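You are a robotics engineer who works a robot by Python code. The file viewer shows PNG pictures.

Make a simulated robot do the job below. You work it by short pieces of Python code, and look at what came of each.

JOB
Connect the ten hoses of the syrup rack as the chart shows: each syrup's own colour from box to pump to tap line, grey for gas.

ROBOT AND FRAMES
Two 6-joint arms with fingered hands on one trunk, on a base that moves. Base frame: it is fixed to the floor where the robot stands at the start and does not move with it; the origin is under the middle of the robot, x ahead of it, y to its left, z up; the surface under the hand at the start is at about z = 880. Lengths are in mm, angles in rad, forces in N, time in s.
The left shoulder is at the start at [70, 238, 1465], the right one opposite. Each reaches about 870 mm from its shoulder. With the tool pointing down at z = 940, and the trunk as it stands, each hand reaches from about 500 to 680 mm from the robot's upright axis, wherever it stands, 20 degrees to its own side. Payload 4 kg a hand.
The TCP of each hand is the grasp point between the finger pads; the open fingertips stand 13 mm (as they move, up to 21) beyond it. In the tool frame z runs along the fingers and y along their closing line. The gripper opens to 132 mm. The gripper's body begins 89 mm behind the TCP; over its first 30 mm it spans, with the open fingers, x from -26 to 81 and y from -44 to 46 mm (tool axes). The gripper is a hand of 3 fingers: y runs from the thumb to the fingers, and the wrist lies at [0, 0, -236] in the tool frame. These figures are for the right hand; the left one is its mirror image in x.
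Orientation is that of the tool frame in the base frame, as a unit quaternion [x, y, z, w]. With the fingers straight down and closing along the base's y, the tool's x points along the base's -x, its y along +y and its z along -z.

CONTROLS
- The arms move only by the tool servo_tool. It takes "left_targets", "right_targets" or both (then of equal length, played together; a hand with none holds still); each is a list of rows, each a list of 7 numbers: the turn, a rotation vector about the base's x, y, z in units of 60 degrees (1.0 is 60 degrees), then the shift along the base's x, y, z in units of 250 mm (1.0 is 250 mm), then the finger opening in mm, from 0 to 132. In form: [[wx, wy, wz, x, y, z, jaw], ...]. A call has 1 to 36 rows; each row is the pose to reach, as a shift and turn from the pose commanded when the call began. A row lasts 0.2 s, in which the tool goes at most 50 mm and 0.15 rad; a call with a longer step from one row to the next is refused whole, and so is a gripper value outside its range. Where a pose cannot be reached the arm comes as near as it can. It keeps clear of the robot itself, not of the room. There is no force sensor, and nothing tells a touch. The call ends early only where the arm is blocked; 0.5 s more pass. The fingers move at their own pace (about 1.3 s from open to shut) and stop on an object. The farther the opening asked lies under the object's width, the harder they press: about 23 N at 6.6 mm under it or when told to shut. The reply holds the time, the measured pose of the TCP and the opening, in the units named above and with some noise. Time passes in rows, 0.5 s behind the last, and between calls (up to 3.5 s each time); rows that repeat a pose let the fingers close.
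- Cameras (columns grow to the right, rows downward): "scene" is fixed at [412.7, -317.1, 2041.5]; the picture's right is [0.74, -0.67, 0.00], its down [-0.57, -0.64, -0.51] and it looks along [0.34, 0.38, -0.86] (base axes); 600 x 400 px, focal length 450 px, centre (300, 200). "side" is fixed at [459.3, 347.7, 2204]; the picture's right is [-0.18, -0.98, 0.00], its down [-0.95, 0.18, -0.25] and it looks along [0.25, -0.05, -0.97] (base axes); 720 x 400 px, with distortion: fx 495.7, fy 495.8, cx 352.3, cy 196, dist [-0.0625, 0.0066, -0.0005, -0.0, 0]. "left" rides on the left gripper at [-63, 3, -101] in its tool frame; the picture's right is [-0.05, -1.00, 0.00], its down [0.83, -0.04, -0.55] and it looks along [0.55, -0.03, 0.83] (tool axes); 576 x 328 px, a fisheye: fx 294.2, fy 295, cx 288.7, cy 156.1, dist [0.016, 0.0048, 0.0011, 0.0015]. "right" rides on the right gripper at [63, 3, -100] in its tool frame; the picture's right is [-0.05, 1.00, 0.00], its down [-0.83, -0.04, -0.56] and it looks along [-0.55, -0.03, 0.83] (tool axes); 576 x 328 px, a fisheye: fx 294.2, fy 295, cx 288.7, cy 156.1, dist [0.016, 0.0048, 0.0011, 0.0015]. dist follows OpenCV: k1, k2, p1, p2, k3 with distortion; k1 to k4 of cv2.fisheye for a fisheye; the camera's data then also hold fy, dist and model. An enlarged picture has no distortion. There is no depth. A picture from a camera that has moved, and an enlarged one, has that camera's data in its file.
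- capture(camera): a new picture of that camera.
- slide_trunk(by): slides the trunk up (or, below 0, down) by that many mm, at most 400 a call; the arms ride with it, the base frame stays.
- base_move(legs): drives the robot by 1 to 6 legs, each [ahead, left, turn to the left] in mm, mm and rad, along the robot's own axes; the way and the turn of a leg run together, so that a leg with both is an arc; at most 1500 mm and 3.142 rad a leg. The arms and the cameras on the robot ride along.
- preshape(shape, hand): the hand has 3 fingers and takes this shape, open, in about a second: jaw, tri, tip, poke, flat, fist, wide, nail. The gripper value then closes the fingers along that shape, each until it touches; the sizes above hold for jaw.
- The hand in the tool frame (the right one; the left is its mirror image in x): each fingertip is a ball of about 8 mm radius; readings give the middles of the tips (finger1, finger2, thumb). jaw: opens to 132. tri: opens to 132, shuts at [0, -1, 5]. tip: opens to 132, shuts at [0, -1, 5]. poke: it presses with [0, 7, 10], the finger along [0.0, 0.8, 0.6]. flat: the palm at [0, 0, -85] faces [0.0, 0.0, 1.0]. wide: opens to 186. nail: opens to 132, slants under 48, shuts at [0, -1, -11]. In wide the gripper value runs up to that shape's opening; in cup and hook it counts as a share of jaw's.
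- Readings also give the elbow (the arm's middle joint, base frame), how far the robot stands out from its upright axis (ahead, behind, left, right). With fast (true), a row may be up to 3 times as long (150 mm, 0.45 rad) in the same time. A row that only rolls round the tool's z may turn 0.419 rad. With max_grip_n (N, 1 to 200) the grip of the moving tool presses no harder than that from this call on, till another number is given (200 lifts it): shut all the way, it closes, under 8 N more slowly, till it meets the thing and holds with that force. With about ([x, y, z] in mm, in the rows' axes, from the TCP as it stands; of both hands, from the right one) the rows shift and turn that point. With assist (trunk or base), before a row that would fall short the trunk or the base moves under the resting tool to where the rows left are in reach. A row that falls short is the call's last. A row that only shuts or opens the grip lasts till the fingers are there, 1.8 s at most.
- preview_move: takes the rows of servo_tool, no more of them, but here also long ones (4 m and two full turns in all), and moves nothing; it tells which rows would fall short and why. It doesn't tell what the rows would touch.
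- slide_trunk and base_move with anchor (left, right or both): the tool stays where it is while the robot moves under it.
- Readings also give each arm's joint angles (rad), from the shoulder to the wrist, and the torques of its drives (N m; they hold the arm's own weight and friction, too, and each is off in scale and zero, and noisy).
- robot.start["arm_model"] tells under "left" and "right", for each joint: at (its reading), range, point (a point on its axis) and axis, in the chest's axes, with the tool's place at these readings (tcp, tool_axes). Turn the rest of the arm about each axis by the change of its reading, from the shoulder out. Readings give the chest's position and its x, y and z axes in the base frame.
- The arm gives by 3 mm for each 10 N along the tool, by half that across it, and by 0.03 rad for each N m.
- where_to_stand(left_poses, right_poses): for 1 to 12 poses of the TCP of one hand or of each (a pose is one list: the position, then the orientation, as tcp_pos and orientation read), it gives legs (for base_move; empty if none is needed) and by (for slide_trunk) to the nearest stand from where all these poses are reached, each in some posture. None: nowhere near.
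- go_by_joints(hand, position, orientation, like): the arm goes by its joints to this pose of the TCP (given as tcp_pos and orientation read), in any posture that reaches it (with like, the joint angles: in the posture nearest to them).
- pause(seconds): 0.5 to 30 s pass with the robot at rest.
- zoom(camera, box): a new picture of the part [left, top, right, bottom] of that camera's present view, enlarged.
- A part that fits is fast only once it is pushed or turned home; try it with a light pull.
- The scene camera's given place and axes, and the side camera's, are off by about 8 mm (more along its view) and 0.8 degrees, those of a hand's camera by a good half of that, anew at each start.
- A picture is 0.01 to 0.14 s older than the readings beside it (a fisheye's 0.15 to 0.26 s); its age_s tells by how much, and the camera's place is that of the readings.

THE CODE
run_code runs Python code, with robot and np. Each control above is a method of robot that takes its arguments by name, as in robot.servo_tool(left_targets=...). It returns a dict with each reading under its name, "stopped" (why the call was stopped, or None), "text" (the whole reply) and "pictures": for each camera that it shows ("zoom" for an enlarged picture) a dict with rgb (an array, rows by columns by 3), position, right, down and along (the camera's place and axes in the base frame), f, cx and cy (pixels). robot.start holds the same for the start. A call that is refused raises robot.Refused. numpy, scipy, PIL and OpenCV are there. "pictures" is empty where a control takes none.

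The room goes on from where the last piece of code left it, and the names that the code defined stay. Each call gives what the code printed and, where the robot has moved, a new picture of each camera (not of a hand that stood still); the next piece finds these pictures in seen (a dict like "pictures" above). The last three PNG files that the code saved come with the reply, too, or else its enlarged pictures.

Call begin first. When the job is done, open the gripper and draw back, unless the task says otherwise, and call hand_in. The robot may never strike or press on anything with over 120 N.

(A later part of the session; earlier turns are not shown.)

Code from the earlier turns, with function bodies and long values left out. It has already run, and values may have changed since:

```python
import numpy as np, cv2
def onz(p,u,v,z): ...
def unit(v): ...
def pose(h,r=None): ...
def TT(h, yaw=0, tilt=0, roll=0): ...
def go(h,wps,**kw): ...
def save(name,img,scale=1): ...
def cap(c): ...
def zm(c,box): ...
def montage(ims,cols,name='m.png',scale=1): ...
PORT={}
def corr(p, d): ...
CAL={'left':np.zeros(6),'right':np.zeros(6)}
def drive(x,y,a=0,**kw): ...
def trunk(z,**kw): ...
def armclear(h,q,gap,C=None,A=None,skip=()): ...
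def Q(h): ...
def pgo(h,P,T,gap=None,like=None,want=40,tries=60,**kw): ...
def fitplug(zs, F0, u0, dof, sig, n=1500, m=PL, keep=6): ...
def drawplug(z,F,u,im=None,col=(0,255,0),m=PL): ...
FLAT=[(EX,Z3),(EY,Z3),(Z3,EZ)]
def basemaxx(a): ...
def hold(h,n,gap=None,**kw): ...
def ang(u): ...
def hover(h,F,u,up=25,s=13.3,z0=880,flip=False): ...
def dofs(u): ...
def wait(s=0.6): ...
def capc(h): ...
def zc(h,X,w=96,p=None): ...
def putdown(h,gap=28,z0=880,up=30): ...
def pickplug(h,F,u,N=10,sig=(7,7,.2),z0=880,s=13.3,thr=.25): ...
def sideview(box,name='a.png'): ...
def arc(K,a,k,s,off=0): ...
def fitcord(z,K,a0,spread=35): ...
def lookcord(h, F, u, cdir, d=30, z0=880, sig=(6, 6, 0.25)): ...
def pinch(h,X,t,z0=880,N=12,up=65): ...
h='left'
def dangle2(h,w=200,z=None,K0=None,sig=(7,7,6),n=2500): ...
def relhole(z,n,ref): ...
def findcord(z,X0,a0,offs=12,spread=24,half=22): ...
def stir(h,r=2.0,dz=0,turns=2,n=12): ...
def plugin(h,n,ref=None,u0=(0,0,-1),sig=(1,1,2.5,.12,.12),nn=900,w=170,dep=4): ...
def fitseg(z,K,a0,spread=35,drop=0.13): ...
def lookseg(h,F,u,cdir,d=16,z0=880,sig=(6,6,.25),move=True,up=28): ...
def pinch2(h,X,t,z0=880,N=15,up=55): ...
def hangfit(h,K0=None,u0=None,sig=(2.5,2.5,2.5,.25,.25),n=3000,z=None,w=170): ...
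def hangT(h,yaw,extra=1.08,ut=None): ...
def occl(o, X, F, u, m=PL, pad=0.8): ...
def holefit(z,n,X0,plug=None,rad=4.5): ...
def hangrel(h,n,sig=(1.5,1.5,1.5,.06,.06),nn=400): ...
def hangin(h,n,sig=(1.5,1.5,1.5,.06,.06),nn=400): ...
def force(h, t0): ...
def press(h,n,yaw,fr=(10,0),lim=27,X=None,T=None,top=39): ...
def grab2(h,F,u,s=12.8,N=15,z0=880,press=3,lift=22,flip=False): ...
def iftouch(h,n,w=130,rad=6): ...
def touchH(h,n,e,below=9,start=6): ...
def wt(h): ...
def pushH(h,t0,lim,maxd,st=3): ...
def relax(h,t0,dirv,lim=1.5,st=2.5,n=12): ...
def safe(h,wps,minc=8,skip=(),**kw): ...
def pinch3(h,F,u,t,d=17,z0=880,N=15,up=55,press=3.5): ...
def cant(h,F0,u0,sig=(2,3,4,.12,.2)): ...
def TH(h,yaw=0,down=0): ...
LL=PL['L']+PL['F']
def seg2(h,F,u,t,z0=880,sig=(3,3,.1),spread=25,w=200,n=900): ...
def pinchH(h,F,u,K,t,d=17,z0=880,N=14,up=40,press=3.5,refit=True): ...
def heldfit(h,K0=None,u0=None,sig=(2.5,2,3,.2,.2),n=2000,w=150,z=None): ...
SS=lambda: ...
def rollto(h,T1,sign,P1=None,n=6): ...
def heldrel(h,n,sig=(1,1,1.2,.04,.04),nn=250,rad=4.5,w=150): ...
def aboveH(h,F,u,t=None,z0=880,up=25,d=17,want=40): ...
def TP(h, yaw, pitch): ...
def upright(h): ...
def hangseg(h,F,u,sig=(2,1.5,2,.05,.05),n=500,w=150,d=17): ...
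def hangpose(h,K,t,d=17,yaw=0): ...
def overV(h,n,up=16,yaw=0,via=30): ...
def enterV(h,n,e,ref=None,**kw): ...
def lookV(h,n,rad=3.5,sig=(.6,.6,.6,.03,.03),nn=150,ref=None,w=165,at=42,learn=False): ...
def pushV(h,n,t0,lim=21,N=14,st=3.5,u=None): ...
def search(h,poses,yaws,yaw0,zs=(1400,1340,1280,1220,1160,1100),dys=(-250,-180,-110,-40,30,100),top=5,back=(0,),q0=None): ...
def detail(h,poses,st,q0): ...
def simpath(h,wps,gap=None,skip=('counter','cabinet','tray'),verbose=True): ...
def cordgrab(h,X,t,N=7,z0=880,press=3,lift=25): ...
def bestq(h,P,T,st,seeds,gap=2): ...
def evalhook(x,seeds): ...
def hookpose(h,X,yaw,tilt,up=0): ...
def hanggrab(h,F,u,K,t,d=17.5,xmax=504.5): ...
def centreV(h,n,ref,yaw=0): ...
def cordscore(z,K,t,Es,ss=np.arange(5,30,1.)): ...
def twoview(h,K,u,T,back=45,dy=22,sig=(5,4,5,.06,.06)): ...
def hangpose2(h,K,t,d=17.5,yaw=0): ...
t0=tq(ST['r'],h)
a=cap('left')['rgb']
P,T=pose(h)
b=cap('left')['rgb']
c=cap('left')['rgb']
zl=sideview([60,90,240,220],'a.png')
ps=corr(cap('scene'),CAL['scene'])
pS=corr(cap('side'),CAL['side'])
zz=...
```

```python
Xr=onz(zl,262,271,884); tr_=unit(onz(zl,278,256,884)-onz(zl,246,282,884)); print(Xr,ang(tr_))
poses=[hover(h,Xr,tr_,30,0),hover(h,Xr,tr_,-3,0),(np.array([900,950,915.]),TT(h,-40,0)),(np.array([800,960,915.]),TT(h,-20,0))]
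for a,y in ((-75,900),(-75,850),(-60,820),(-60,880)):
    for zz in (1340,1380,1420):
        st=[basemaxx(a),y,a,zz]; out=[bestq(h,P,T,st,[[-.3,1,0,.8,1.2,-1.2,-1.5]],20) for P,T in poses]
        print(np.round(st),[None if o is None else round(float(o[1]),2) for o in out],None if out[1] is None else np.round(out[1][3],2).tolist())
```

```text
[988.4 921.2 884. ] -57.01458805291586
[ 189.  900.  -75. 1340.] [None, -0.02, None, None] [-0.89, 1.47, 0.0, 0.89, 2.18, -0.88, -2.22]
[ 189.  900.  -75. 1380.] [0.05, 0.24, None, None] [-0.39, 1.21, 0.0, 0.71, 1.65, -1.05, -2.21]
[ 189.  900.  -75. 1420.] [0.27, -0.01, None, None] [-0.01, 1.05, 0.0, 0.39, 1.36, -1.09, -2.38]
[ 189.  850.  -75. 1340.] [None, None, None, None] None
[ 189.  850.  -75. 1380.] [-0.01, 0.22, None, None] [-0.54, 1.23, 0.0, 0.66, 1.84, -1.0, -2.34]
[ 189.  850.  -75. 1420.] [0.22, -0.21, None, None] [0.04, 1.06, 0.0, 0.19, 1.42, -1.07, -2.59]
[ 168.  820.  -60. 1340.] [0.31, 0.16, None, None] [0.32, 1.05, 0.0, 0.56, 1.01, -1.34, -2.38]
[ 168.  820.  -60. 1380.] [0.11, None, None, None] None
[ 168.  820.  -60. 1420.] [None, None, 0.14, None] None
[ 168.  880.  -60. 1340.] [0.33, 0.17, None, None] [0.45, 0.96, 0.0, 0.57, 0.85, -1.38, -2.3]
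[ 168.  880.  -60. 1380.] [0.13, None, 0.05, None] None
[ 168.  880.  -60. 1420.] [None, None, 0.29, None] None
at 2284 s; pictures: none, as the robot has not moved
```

```python
trunk(1470); P,T=pose(h); go(h,[(P+[-30,0,-90],TH(h,0,35))],gap=20,step=30); print(pose(h)[0])
drive(0,800,0); r=drive(40,860,-60); print(pose(h)[0],armclear(h,Q(h),20)); 
P,T=pose(h); P1,T1=hover(h,Xr,tr_,28,0)
pgo(h,np.array([P1[0]-128,P1[1]-20,P1[2]+130]),T1,like=[0.4,.95,0,.7,.9,-1.4,-2.3],want=40); print(np.round(Q(h),2))
drive(168,880,-60); trunk(1345); capc(h); go(h,[(P1,T1)],step=15); wait(.5)
X,t,sc,im=findcord(zc(h,Xr,170),Xr,ang(tr_),offs=10,spread=15,half=16); save('a.png',im); save('c.png',cap('left')['rgb'],1.5)
```

```text
[ 407.1  465.4 1195.9]
base [-5.8, 799.3, 0.006] None
base [40.8, 857.3, -1.049] None
[ 596.9  512.2 1196.5] (177.4, 'co2', [12.0, 35.0, -10.0])
[ 0.3  1.1  0.   0.8  1.  -1.4 -2.2]
base [164.6, 877.7, -1.047] None
findcord [988.7 921.4 884. ] -60 0.48
at 2310 s; pictures: scene, right, left, side, a.png, c.png
```

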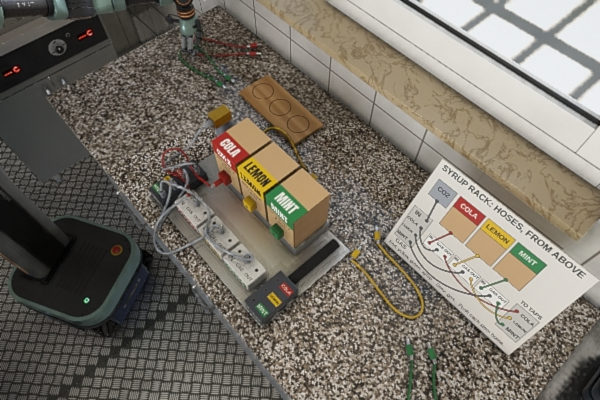

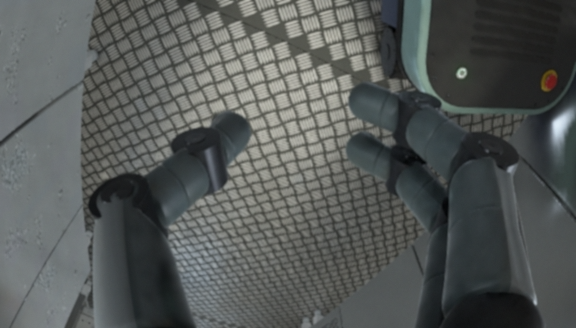

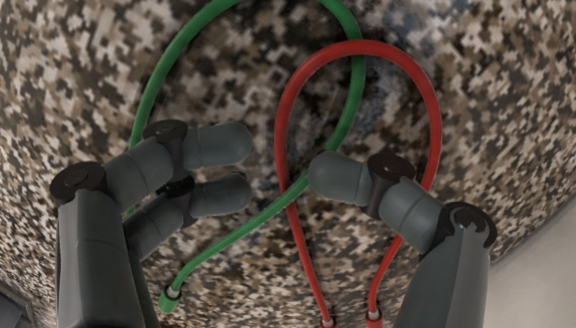

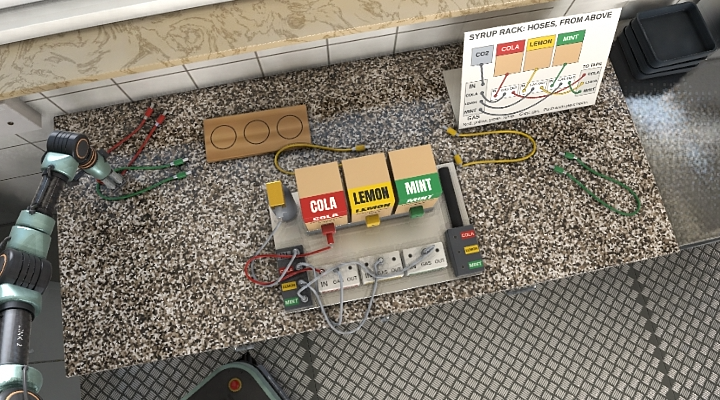

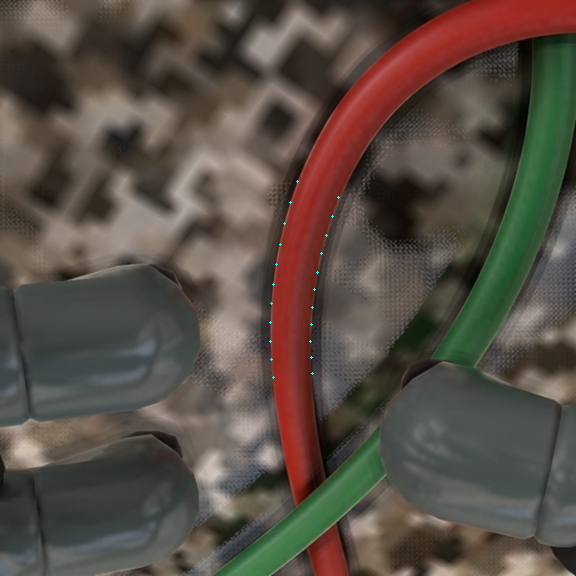

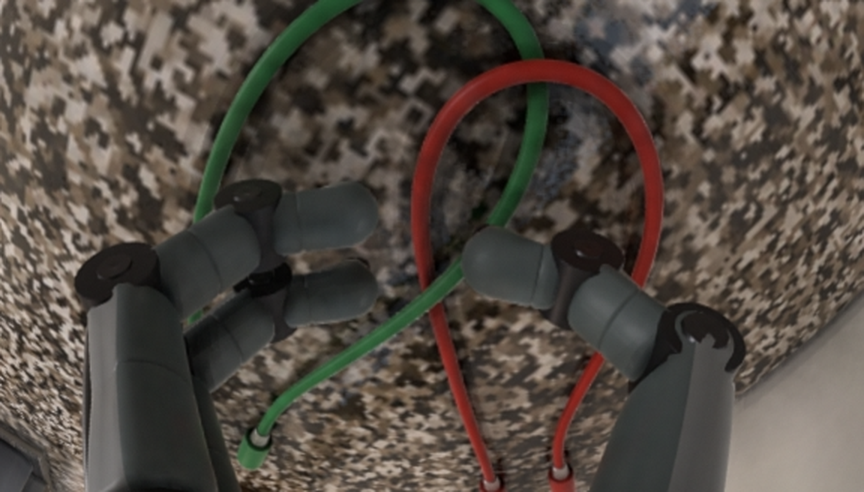

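```python
X,t,sc,im=findcord(zc(h,X-5*t,150),X-5*t,ang(t)-6,offs=4,spread=9,half=14)
hold(h,2,gap=13); cordgrab(h,X,t,N=8,lift=24); ims=[cap('left')['rgb']]
drive(100,895,-60); ims.append(sideview([60,100,260,260])['rgb']); drive(30,905,-60); ims.append(cap('left')['rgb']); ims.append(sideview([60,100,260,260])['rgb']); montage(ims,2,'a.png'); print(pose(h)[0])
```

```text
findcord [986.4 925.8 884. ] -64 0.5
down at 877.3 [[-12.2, 4.7, -10.1], [12.0, 5.0, -9.7], [0.7, -12.3, -11.1]]
base [102.7, 900.2, -1.045] None
base [25.7, 901.1, -1.048] None
[848.6 947.7 898.5]
at 2322 s; pictures: scene, right, left, side, a.png
```

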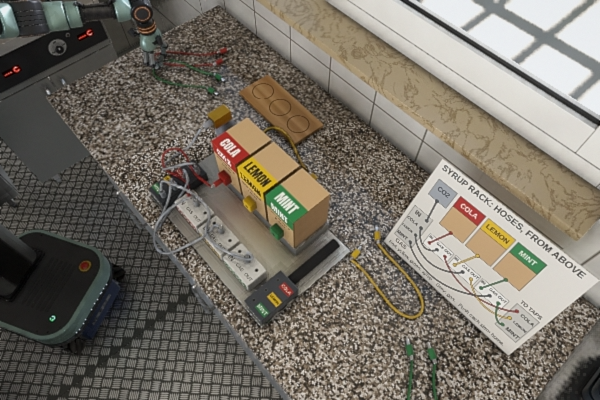

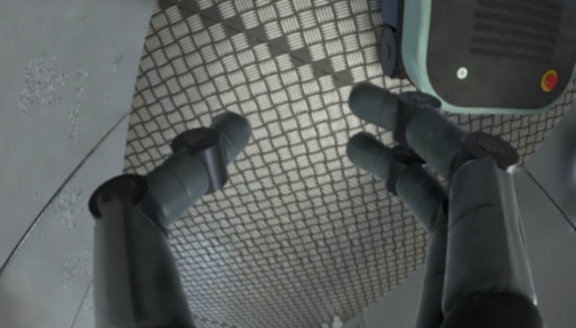

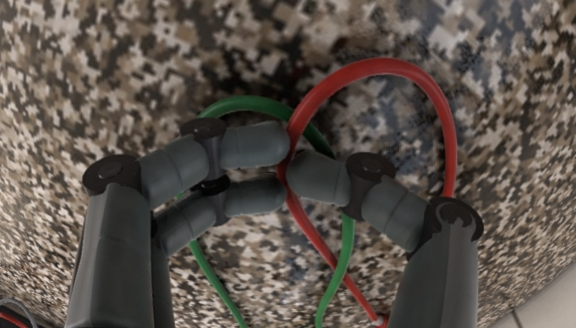

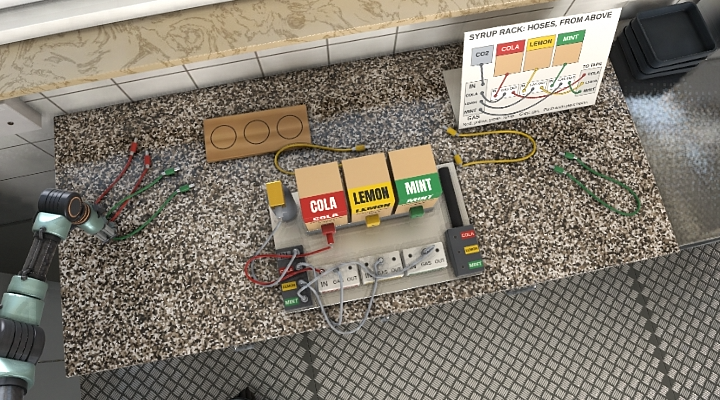

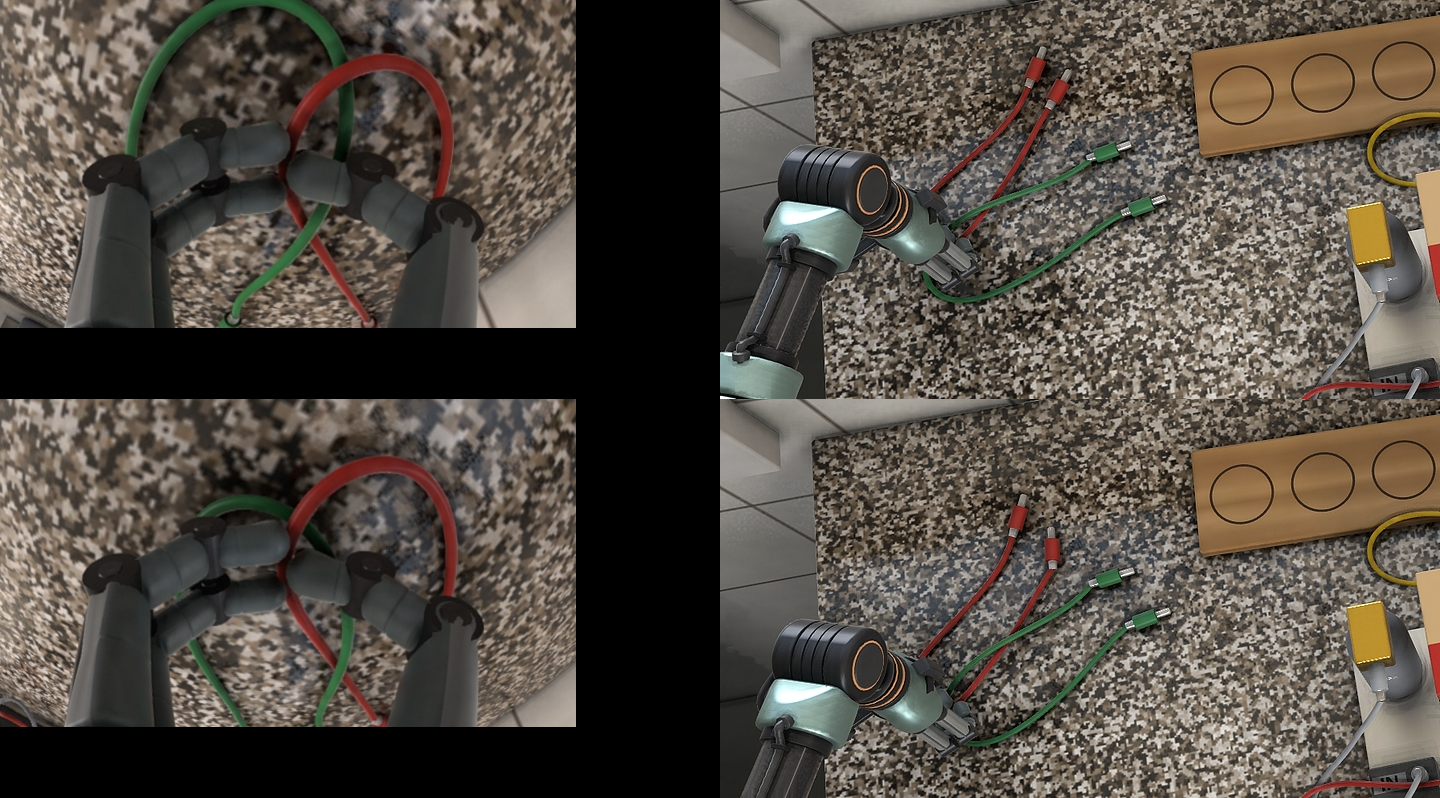

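```python
trunk(1395,anchor='left'); capc(h)
wps=[([790,950,902],TT(h,-45,0)),([740,955,904],TT(h,-32,0))]; m=simpath(h,wps)
if m and m[0]>.02: go(h,wps,step=12)
r=drive(60,800,-25,anchor='left'); print(pose(h)[0],np.round(Q(h),2))
ims=[cap('left')['rgb'],sideview([50,120,250,300])['rgb']]; montage(ims,2,'a.png')
```

```text
simpath margin 0.15 jump 0.16 clear (238.7, 'handles', [-12.0, 27.0, -10.0]) end [-0.42, 1.26, 0.0, 1.33, 1.37, -1.09, -1.34]
base [34.8, 885.4, -1.04] None
[740.8 958.6 904.9] [-0.7  1.5  0.   1.4  1.6 -0.9 -1.4]
at 2329 s; pictures: scene, right, left, side, a.png
```

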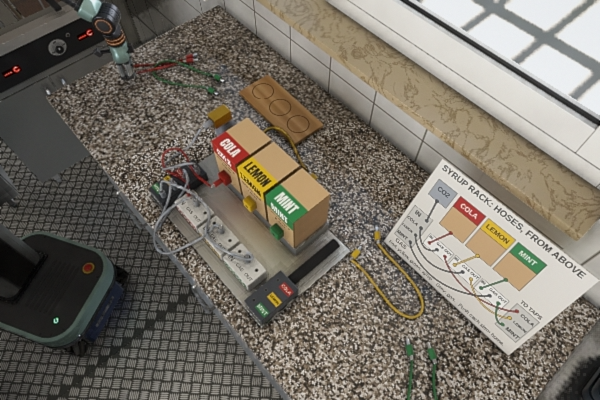

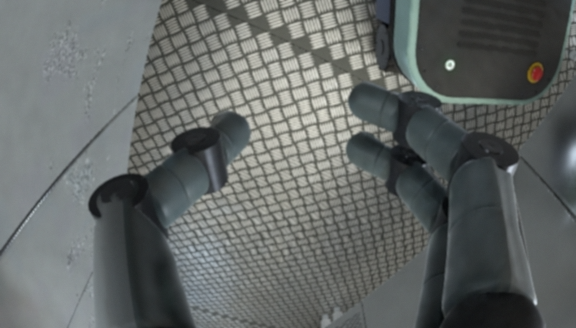

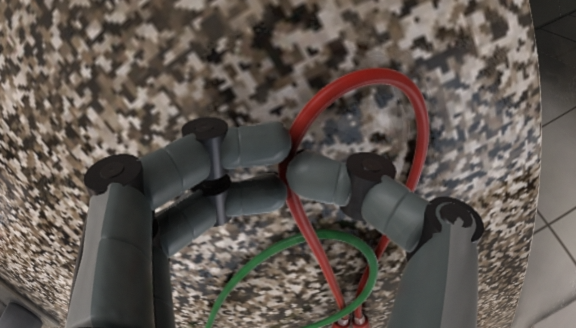

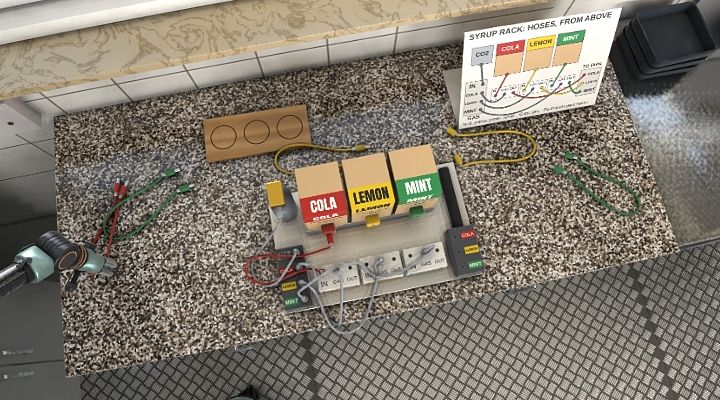

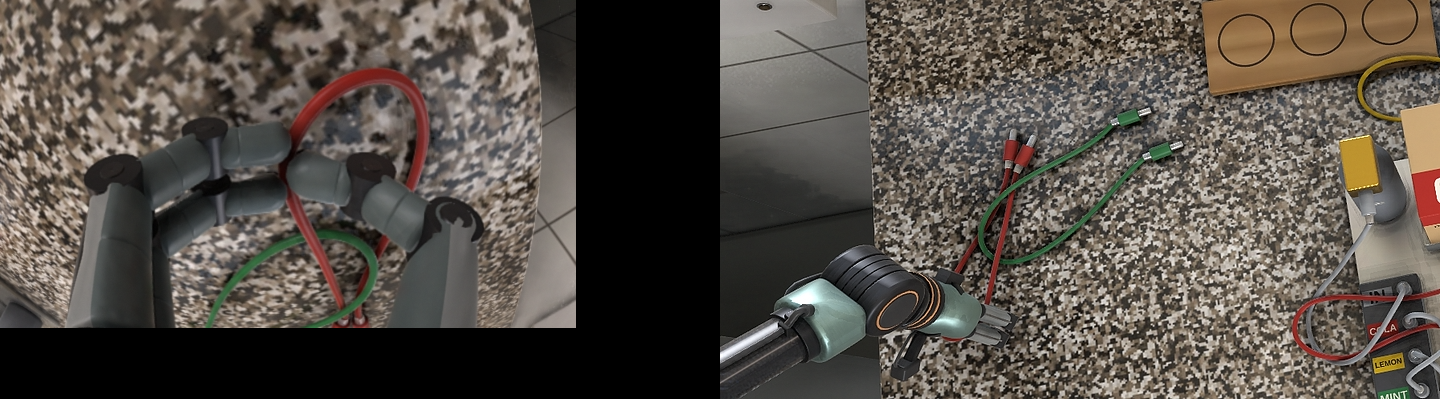

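```python
for s in [(35,885,-35),(110,760,-35),(110,760,-15),(130,680,-15),(130,680,0)]:
    r=drive(*s,anchor='left'); print(pose(h)[0],np.round(Q(h),2))
```

```text
base [32.1, 881.4, -0.616] None
[739.1 956.9 905.3] [ 0.5  0.5  0.   1.1  0.4 -1.6 -1.7]
base [110.0, 761.9, -0.615] None
[740.5 953.  906.6] [-0.1  0.9  0.   1.5  0.9 -1.5 -1.6]
base [114.1, 763.5, -0.266] None
[740.2 953.9 907. ] [ 0.5  0.2  0.   1.2  0.2 -1.7 -2. ]
base [123.8, 675.6, -0.266] None
[739.6 952.9 906.4] [ 0.4  0.4  0.   1.3  0.4 -1.7 -2. ]
base [132.8, 679.2, -0.001] None
[739.6 951.6 905.9] [ 0.7  0.1  0.   0.9  0.1 -1.6 -2.2]
at 2347 s; pictures: scene, right, left, side
```

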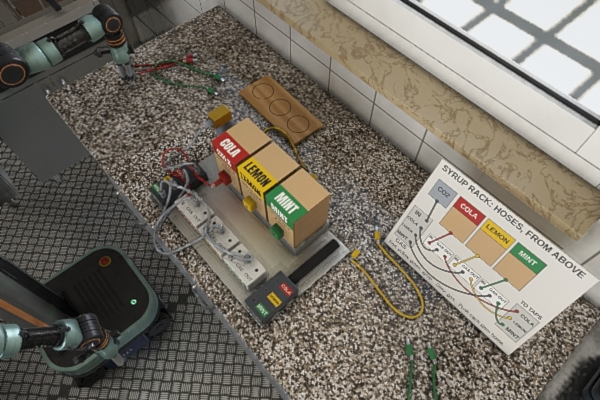

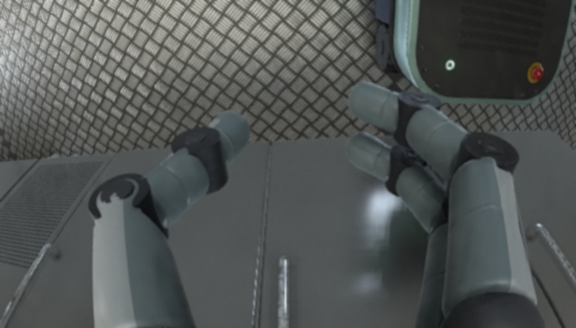

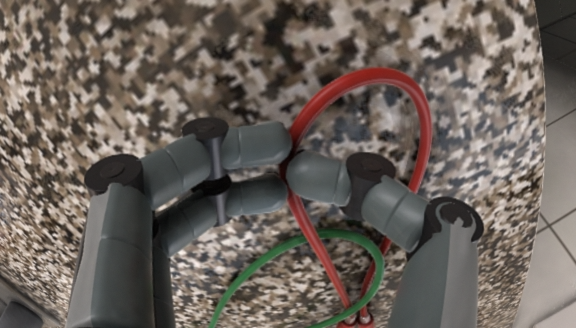

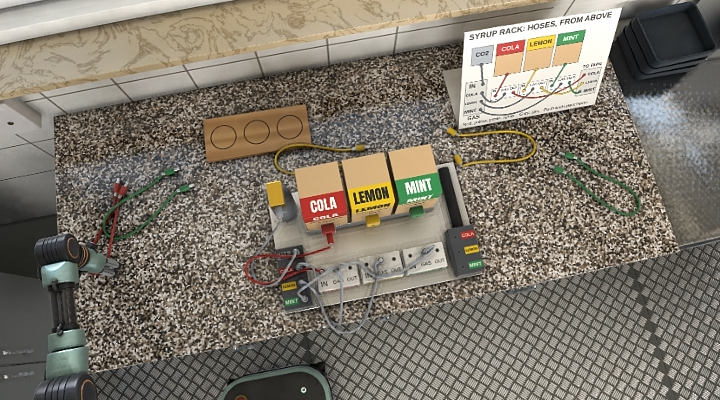

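```python
go(h,[([690,965,902],TT(h,-22,0))],step=10); ims=[sideview([60,150,220,330])['rgb']]
drive(80,690,0); ims.append(sideview([60,150,220,330])['rgb']); drive(20,700,0); ims.append(sideview([60,150,220,330])['rgb']); ims.append(cap('left')['rgb']); montage(ims,2,'a.png'); print(pose(h)[0])
```

```text
base [82.2, 693.8, -0.001] None
base [15.5, 700.1, -0.0] None
[570.6 981.8 901.4]
at 2355 s; pictures: scene, right, left, side, a.png
```

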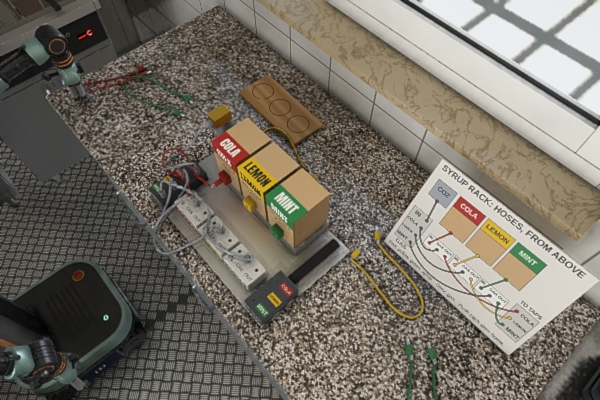

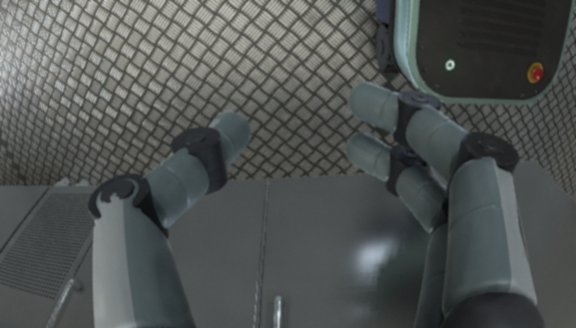

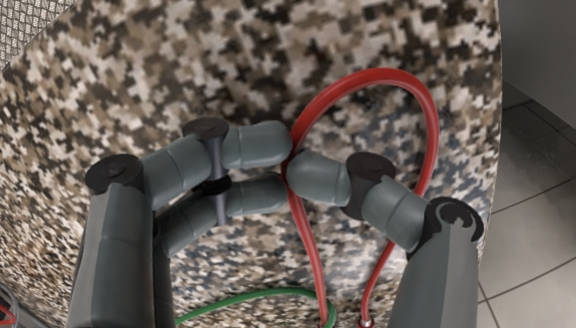

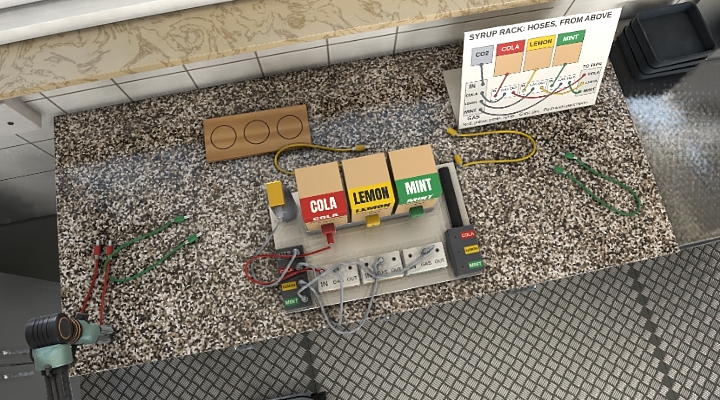

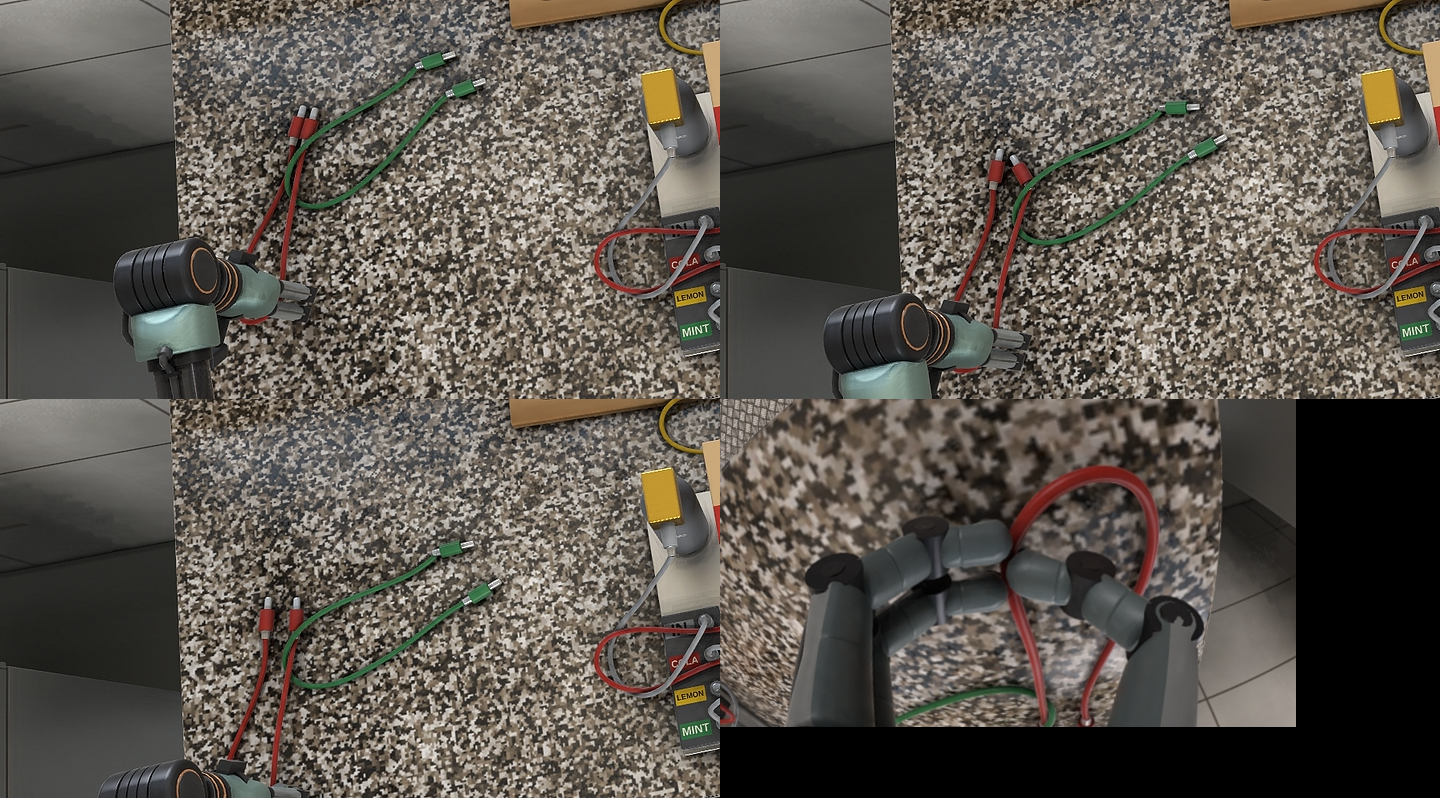

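```python
P,T=pose(h); wps=[([600,985,960],T),([650,985,1010],TP(h,-22,8))]; simpath(h,wps); go(h,wps,step=12); ims=[cap('left')['rgb']]
trunk(1490); P,T=pose(h); wps=[([700,985,1140],TP(h,-22,15))]; simpath(h,wps); go(h,wps,step=10); wait(1); ims.append(cap('left')['rgb']); ims.append(sideview([40,150,220,330])['rgb']); ims.append(zm('scene',[20,20,220,150])['rgb']); montage(ims,2,'a.png')
```

```text
simpath margin 0.2 jump 0.04 clear (129.3, 'handles', [-12.0, 8.0, 4.0]) end [0.7, 0.11, 0.0, 1.19, 0.1, -1.75, -2.0]
simpath margin 0.23 jump 0.05 clear (340.5, 'handles', [-12.0, 8.0, 4.0]) end [0.8, 0.11, 0.0, 1.12, 0.09, -1.66, -2.0]
at 2364 s; pictures: scene, right, left, side, a.png
```

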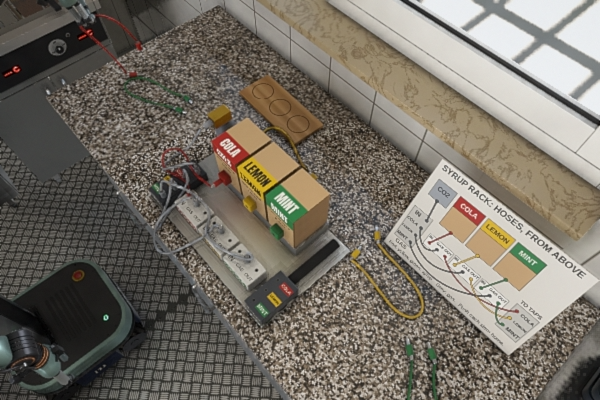

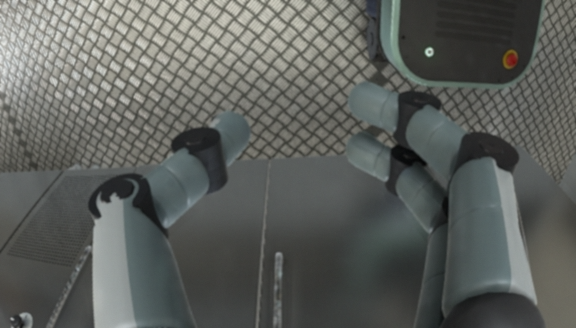

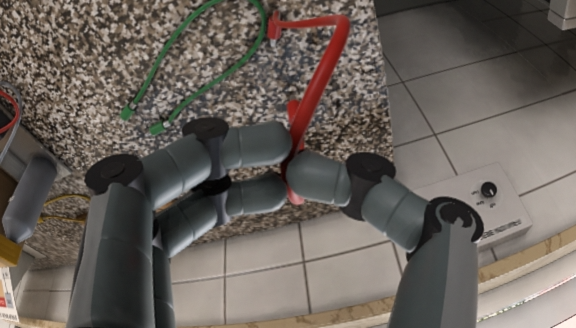

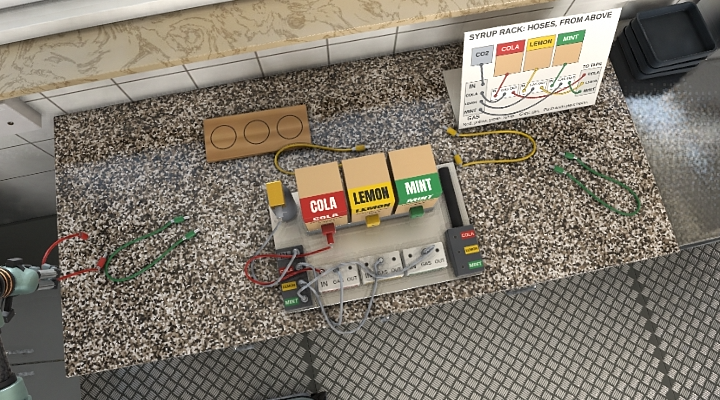

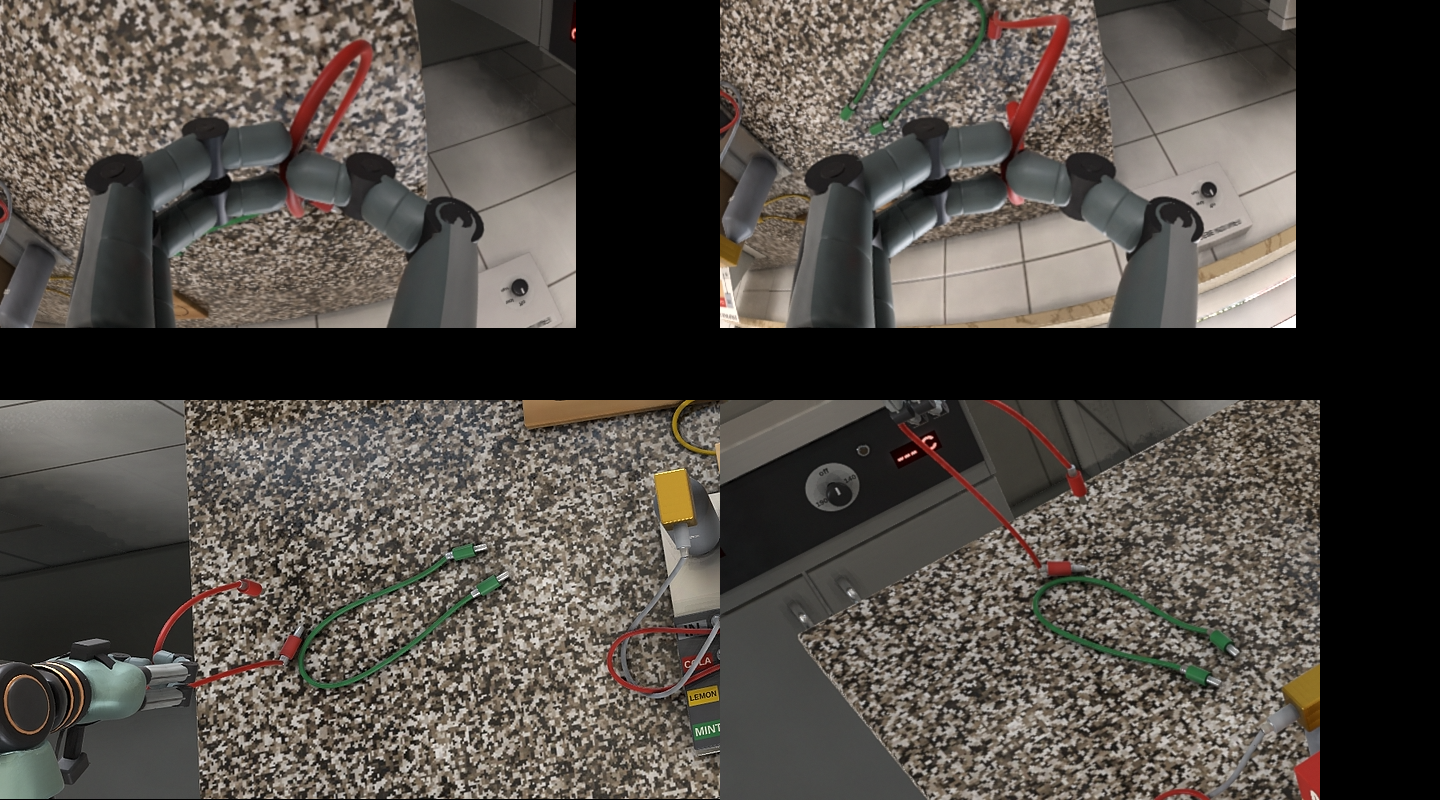

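```python
wps=[([640,975,1140],TP(h,20,15)),([610,960,1130],TP(h,70,15))]; simpath(h,wps); go(h,wps,step=12); ims=[sideview([40,190,240,380])['rgb']]
drive(15,620,0); go(h,[([605,870,1040],TP(h,90,8))],step=12); ims.append(sideview([40,190,240,380])['rgb'])
drive(15,530,0); go(h,[([605,780,965],TT(h,90,0))],step=12); trunk(1430); drive(15,460,0); ims.append(sideview([40,190,240,380])['rgb']); ims.append(cap('left')['rgb']); montage(ims,2,'a.png'); print(pose(h)[0])
```

```text
simpath margin 0.16 jump 0.08 clear (341.5, 'handles', [-0.0, -8.0, 4.0]) end [0.5, 0.08, 0.0, 1.61, 0.08, -1.85, -0.34]
base [15.9, 620.5, 0.004] None
base [11.2, 528.2, -0.002] None
base [16.2, 460.0, -0.004] None
[606.6 711.3 908.1]
at 2383 s; pictures: scene, right, left, side, a.png
```

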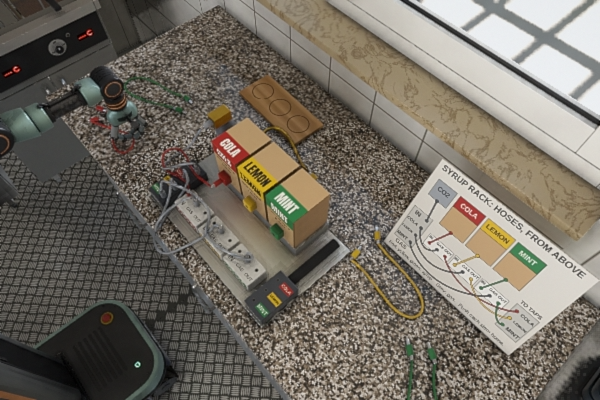

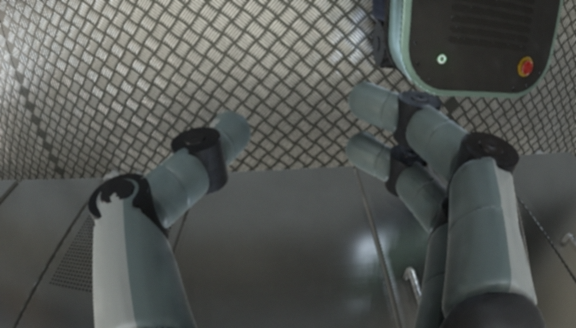

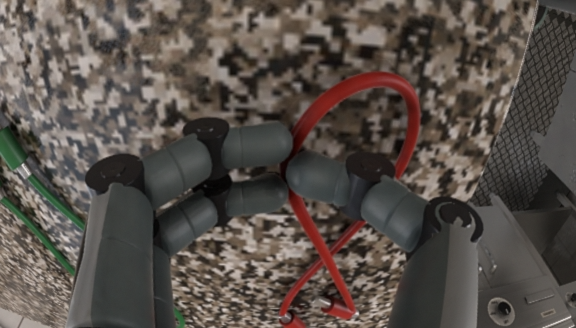

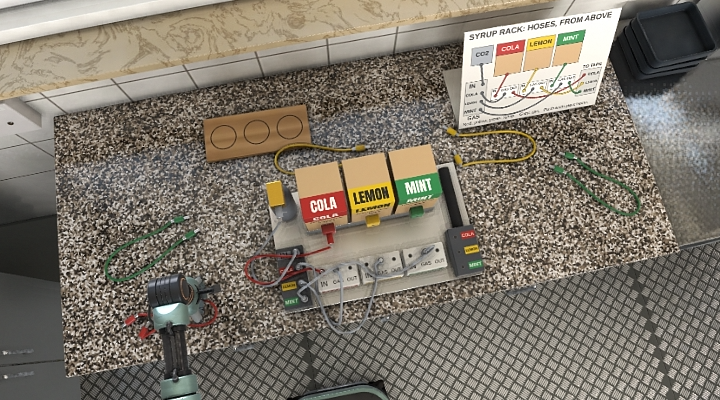

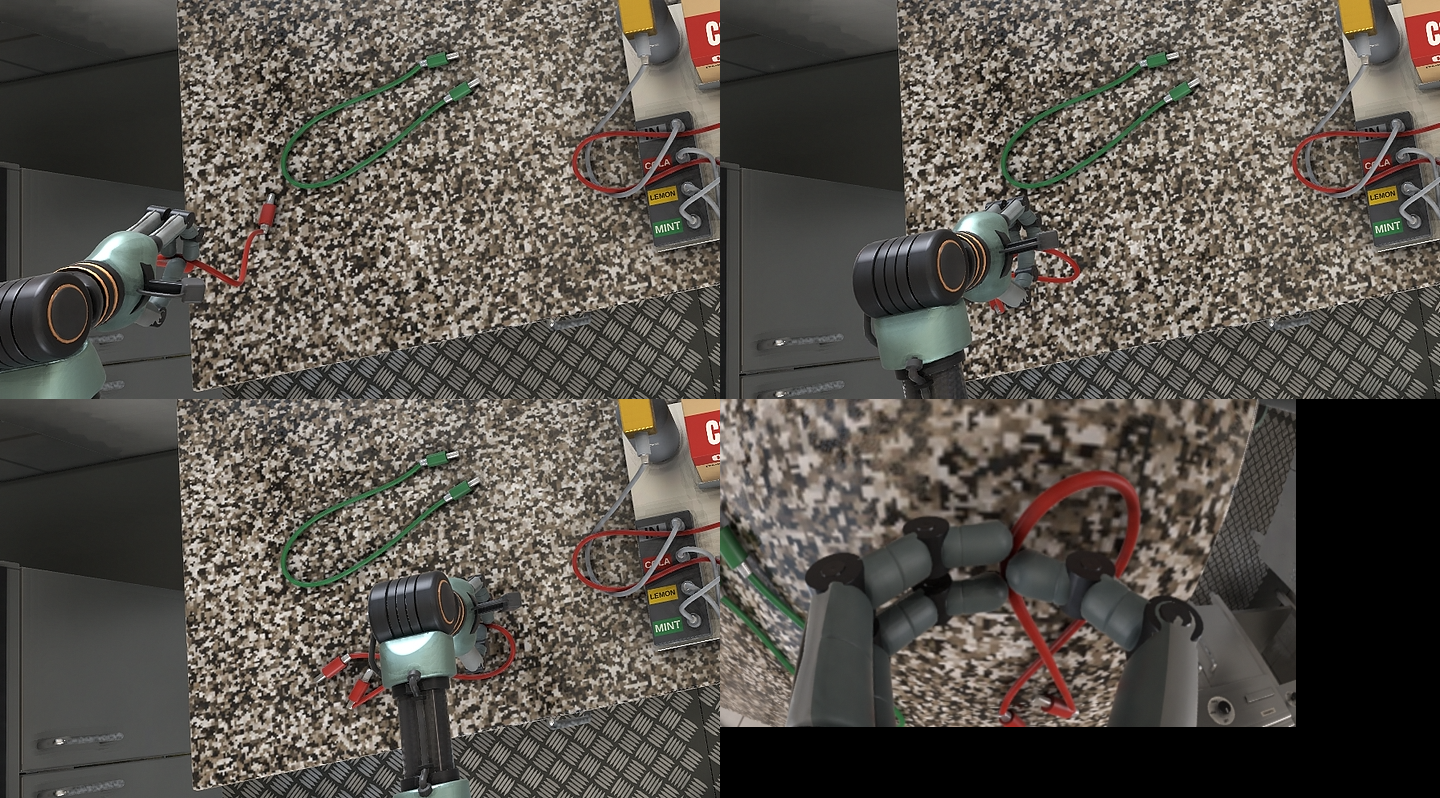

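```python
go(h,[([606,711,935],TP(h,90,0)),([612,700,940],TT(h,52,0)),([606,675,905],TT(h,52,0))],step=8,rstep=.06); wait(.5); ims=[cap('left')['rgb'],sideview([80,230,260,370])['rgb']]; montage(ims,2,'a.png')
```

```text
at 2388 s; pictures: scene, left, side, a.png
```

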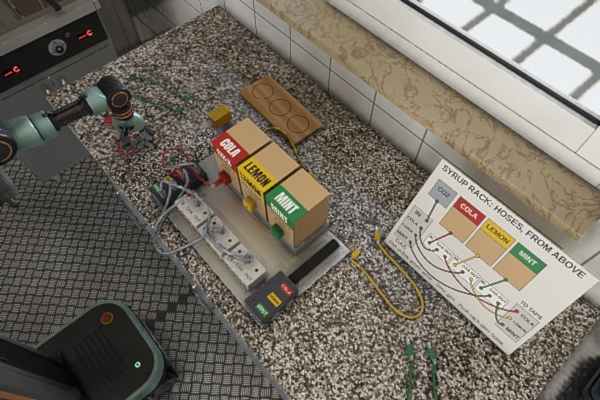

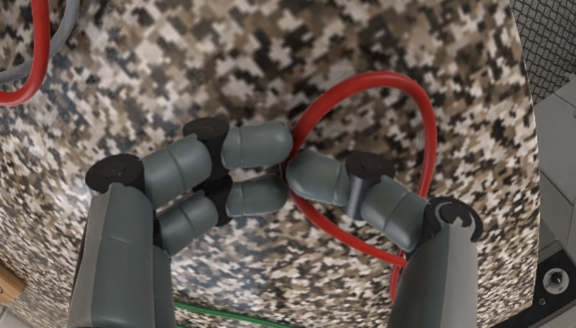

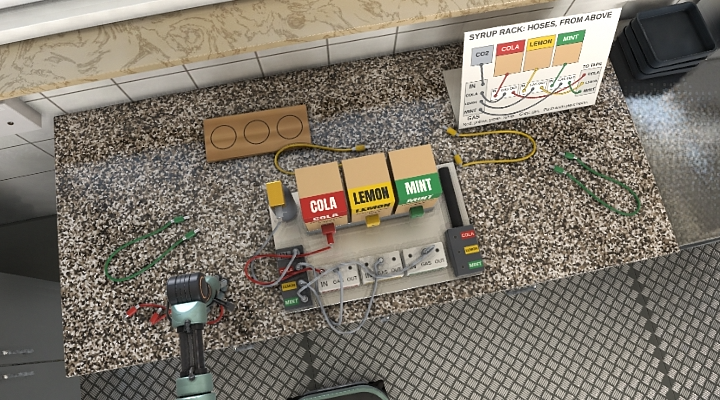

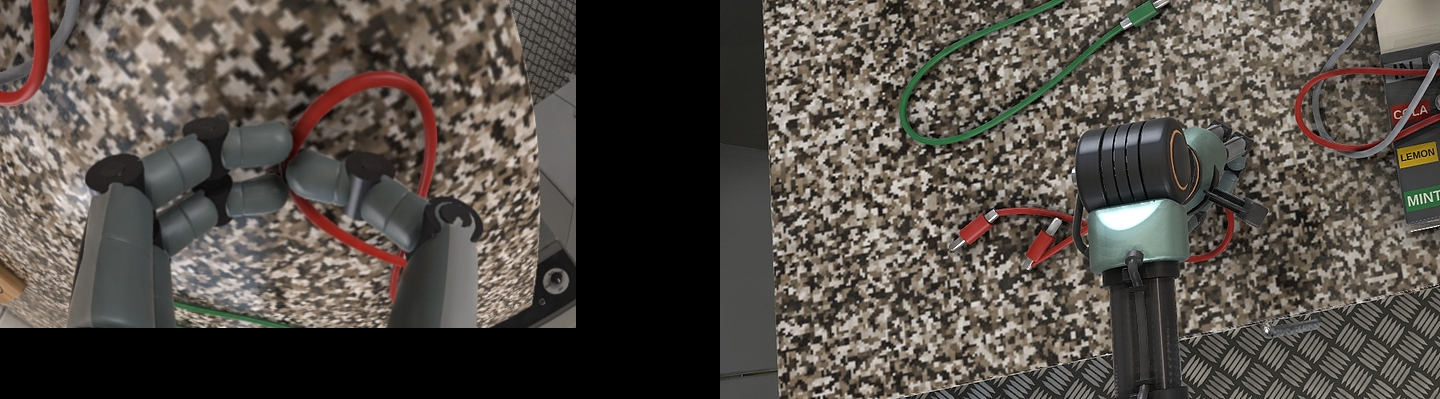

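```python
go(h,[([604,672,900],TT(h,78,0))],step=8,rstep=.08); putdown(h,gap=24,up=45); hold(h,2,gap=14); trunk(1440)
drive(30,590,0); P,T=pose(h); go(h,[([600,850,935],TT(h,90,0))],step=20); wait(.5); p=capc(h); save('c.png',p['rgb'],2); zs=sideview([100,260,240,360])
```

```text
base [28.5, 582.3, 0.007] None
at 2399 s; pictures: scene, right, left, side, c.png, a.png
```

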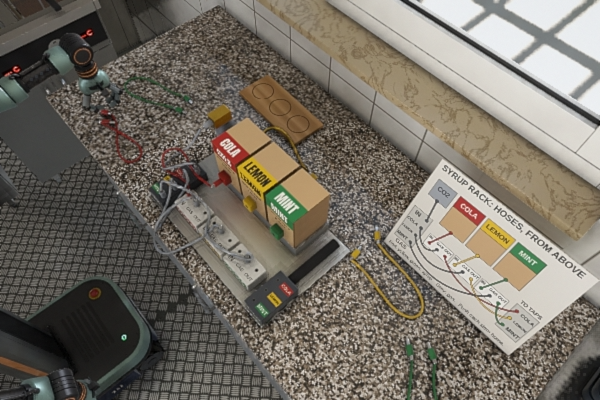

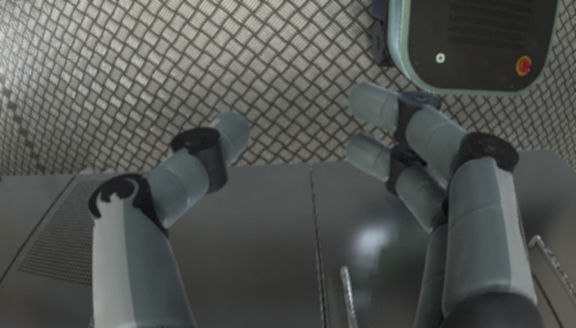

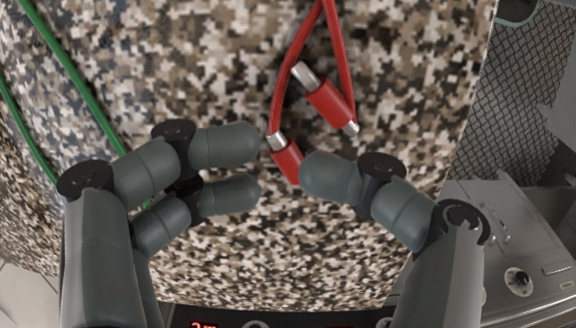

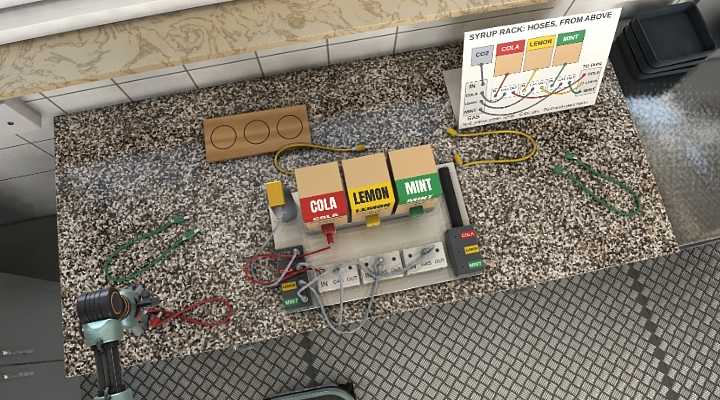

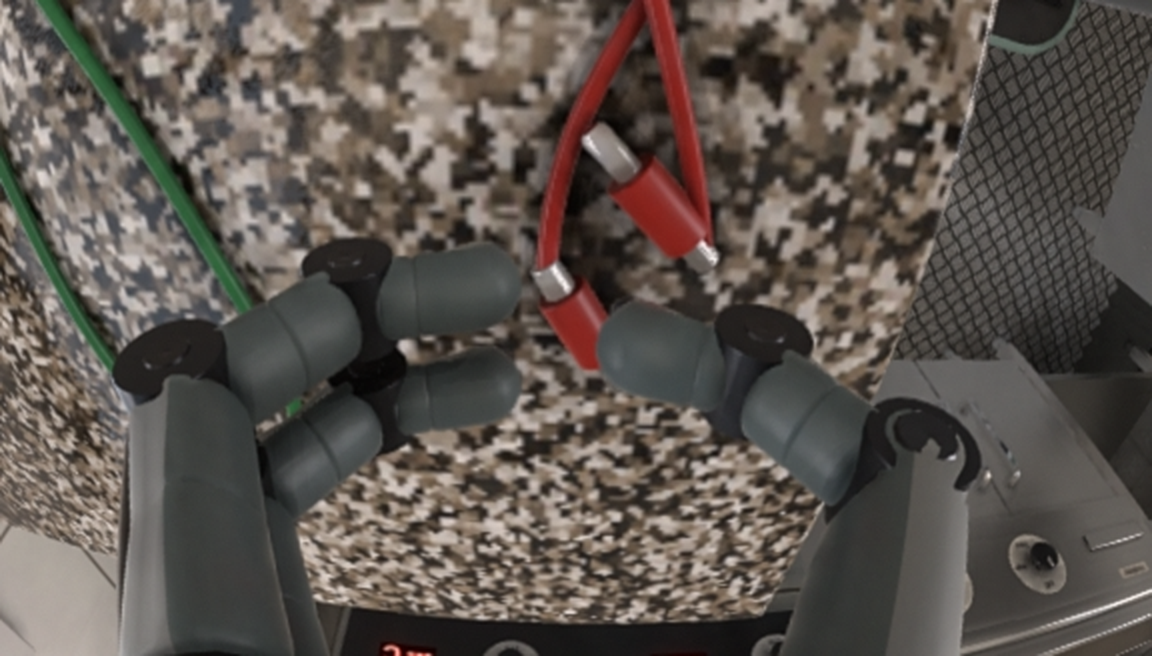

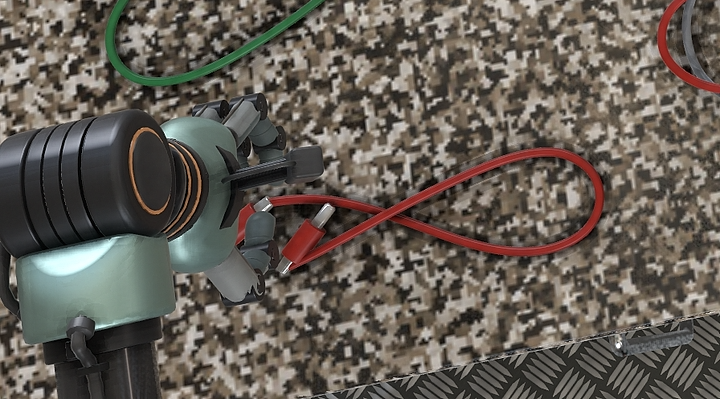

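```python
K0=onz(p,548/2,270/2,888); B0=onz(p,590/2,352/2,888); u0=unit(B0-K0); F0=K0+LL*u0; print(K0,ang(u0))
P,T=hover(h,F0,u0,24,12.8); go(h,[(P,T)],gap=26,step=12); wait(.5)
z=zc(h,F0-12*u0,170); F,u,sc=fitplug(z,F0,u0,FLAT,(4,4,.15),n=1500,keep=4); print(F,ang(u),sc); save('a.png',drawplug(z,F,u))
if sc>.25:
    grab2(h,F,u,lift=8); P,T=pose(h); go(h,[(P+[42,45,0],TT(h,80,0))],step=8,rstep=.08); putdown(h,gap=26,up=26); hold(h,2,gap=14); save('c.png',cap('left')['rgb'],1.5)
```

```text
[604.8 869.3 888. ] 115.76497043789779
[586.2 898.4 888. ] 121.65916892919886 0.384
refit [ 0. -0.  0.] 0.43 fix [ 1.  -0.5 -7. ]
gap 12.6 11.5 [[-12.7, 13.8, -11.3], [11.6, 13.3, -10.1], [0.4, -14.9, -13.0]]
at 2414 s; pictures: scene, left, side, a.png, c.png
```

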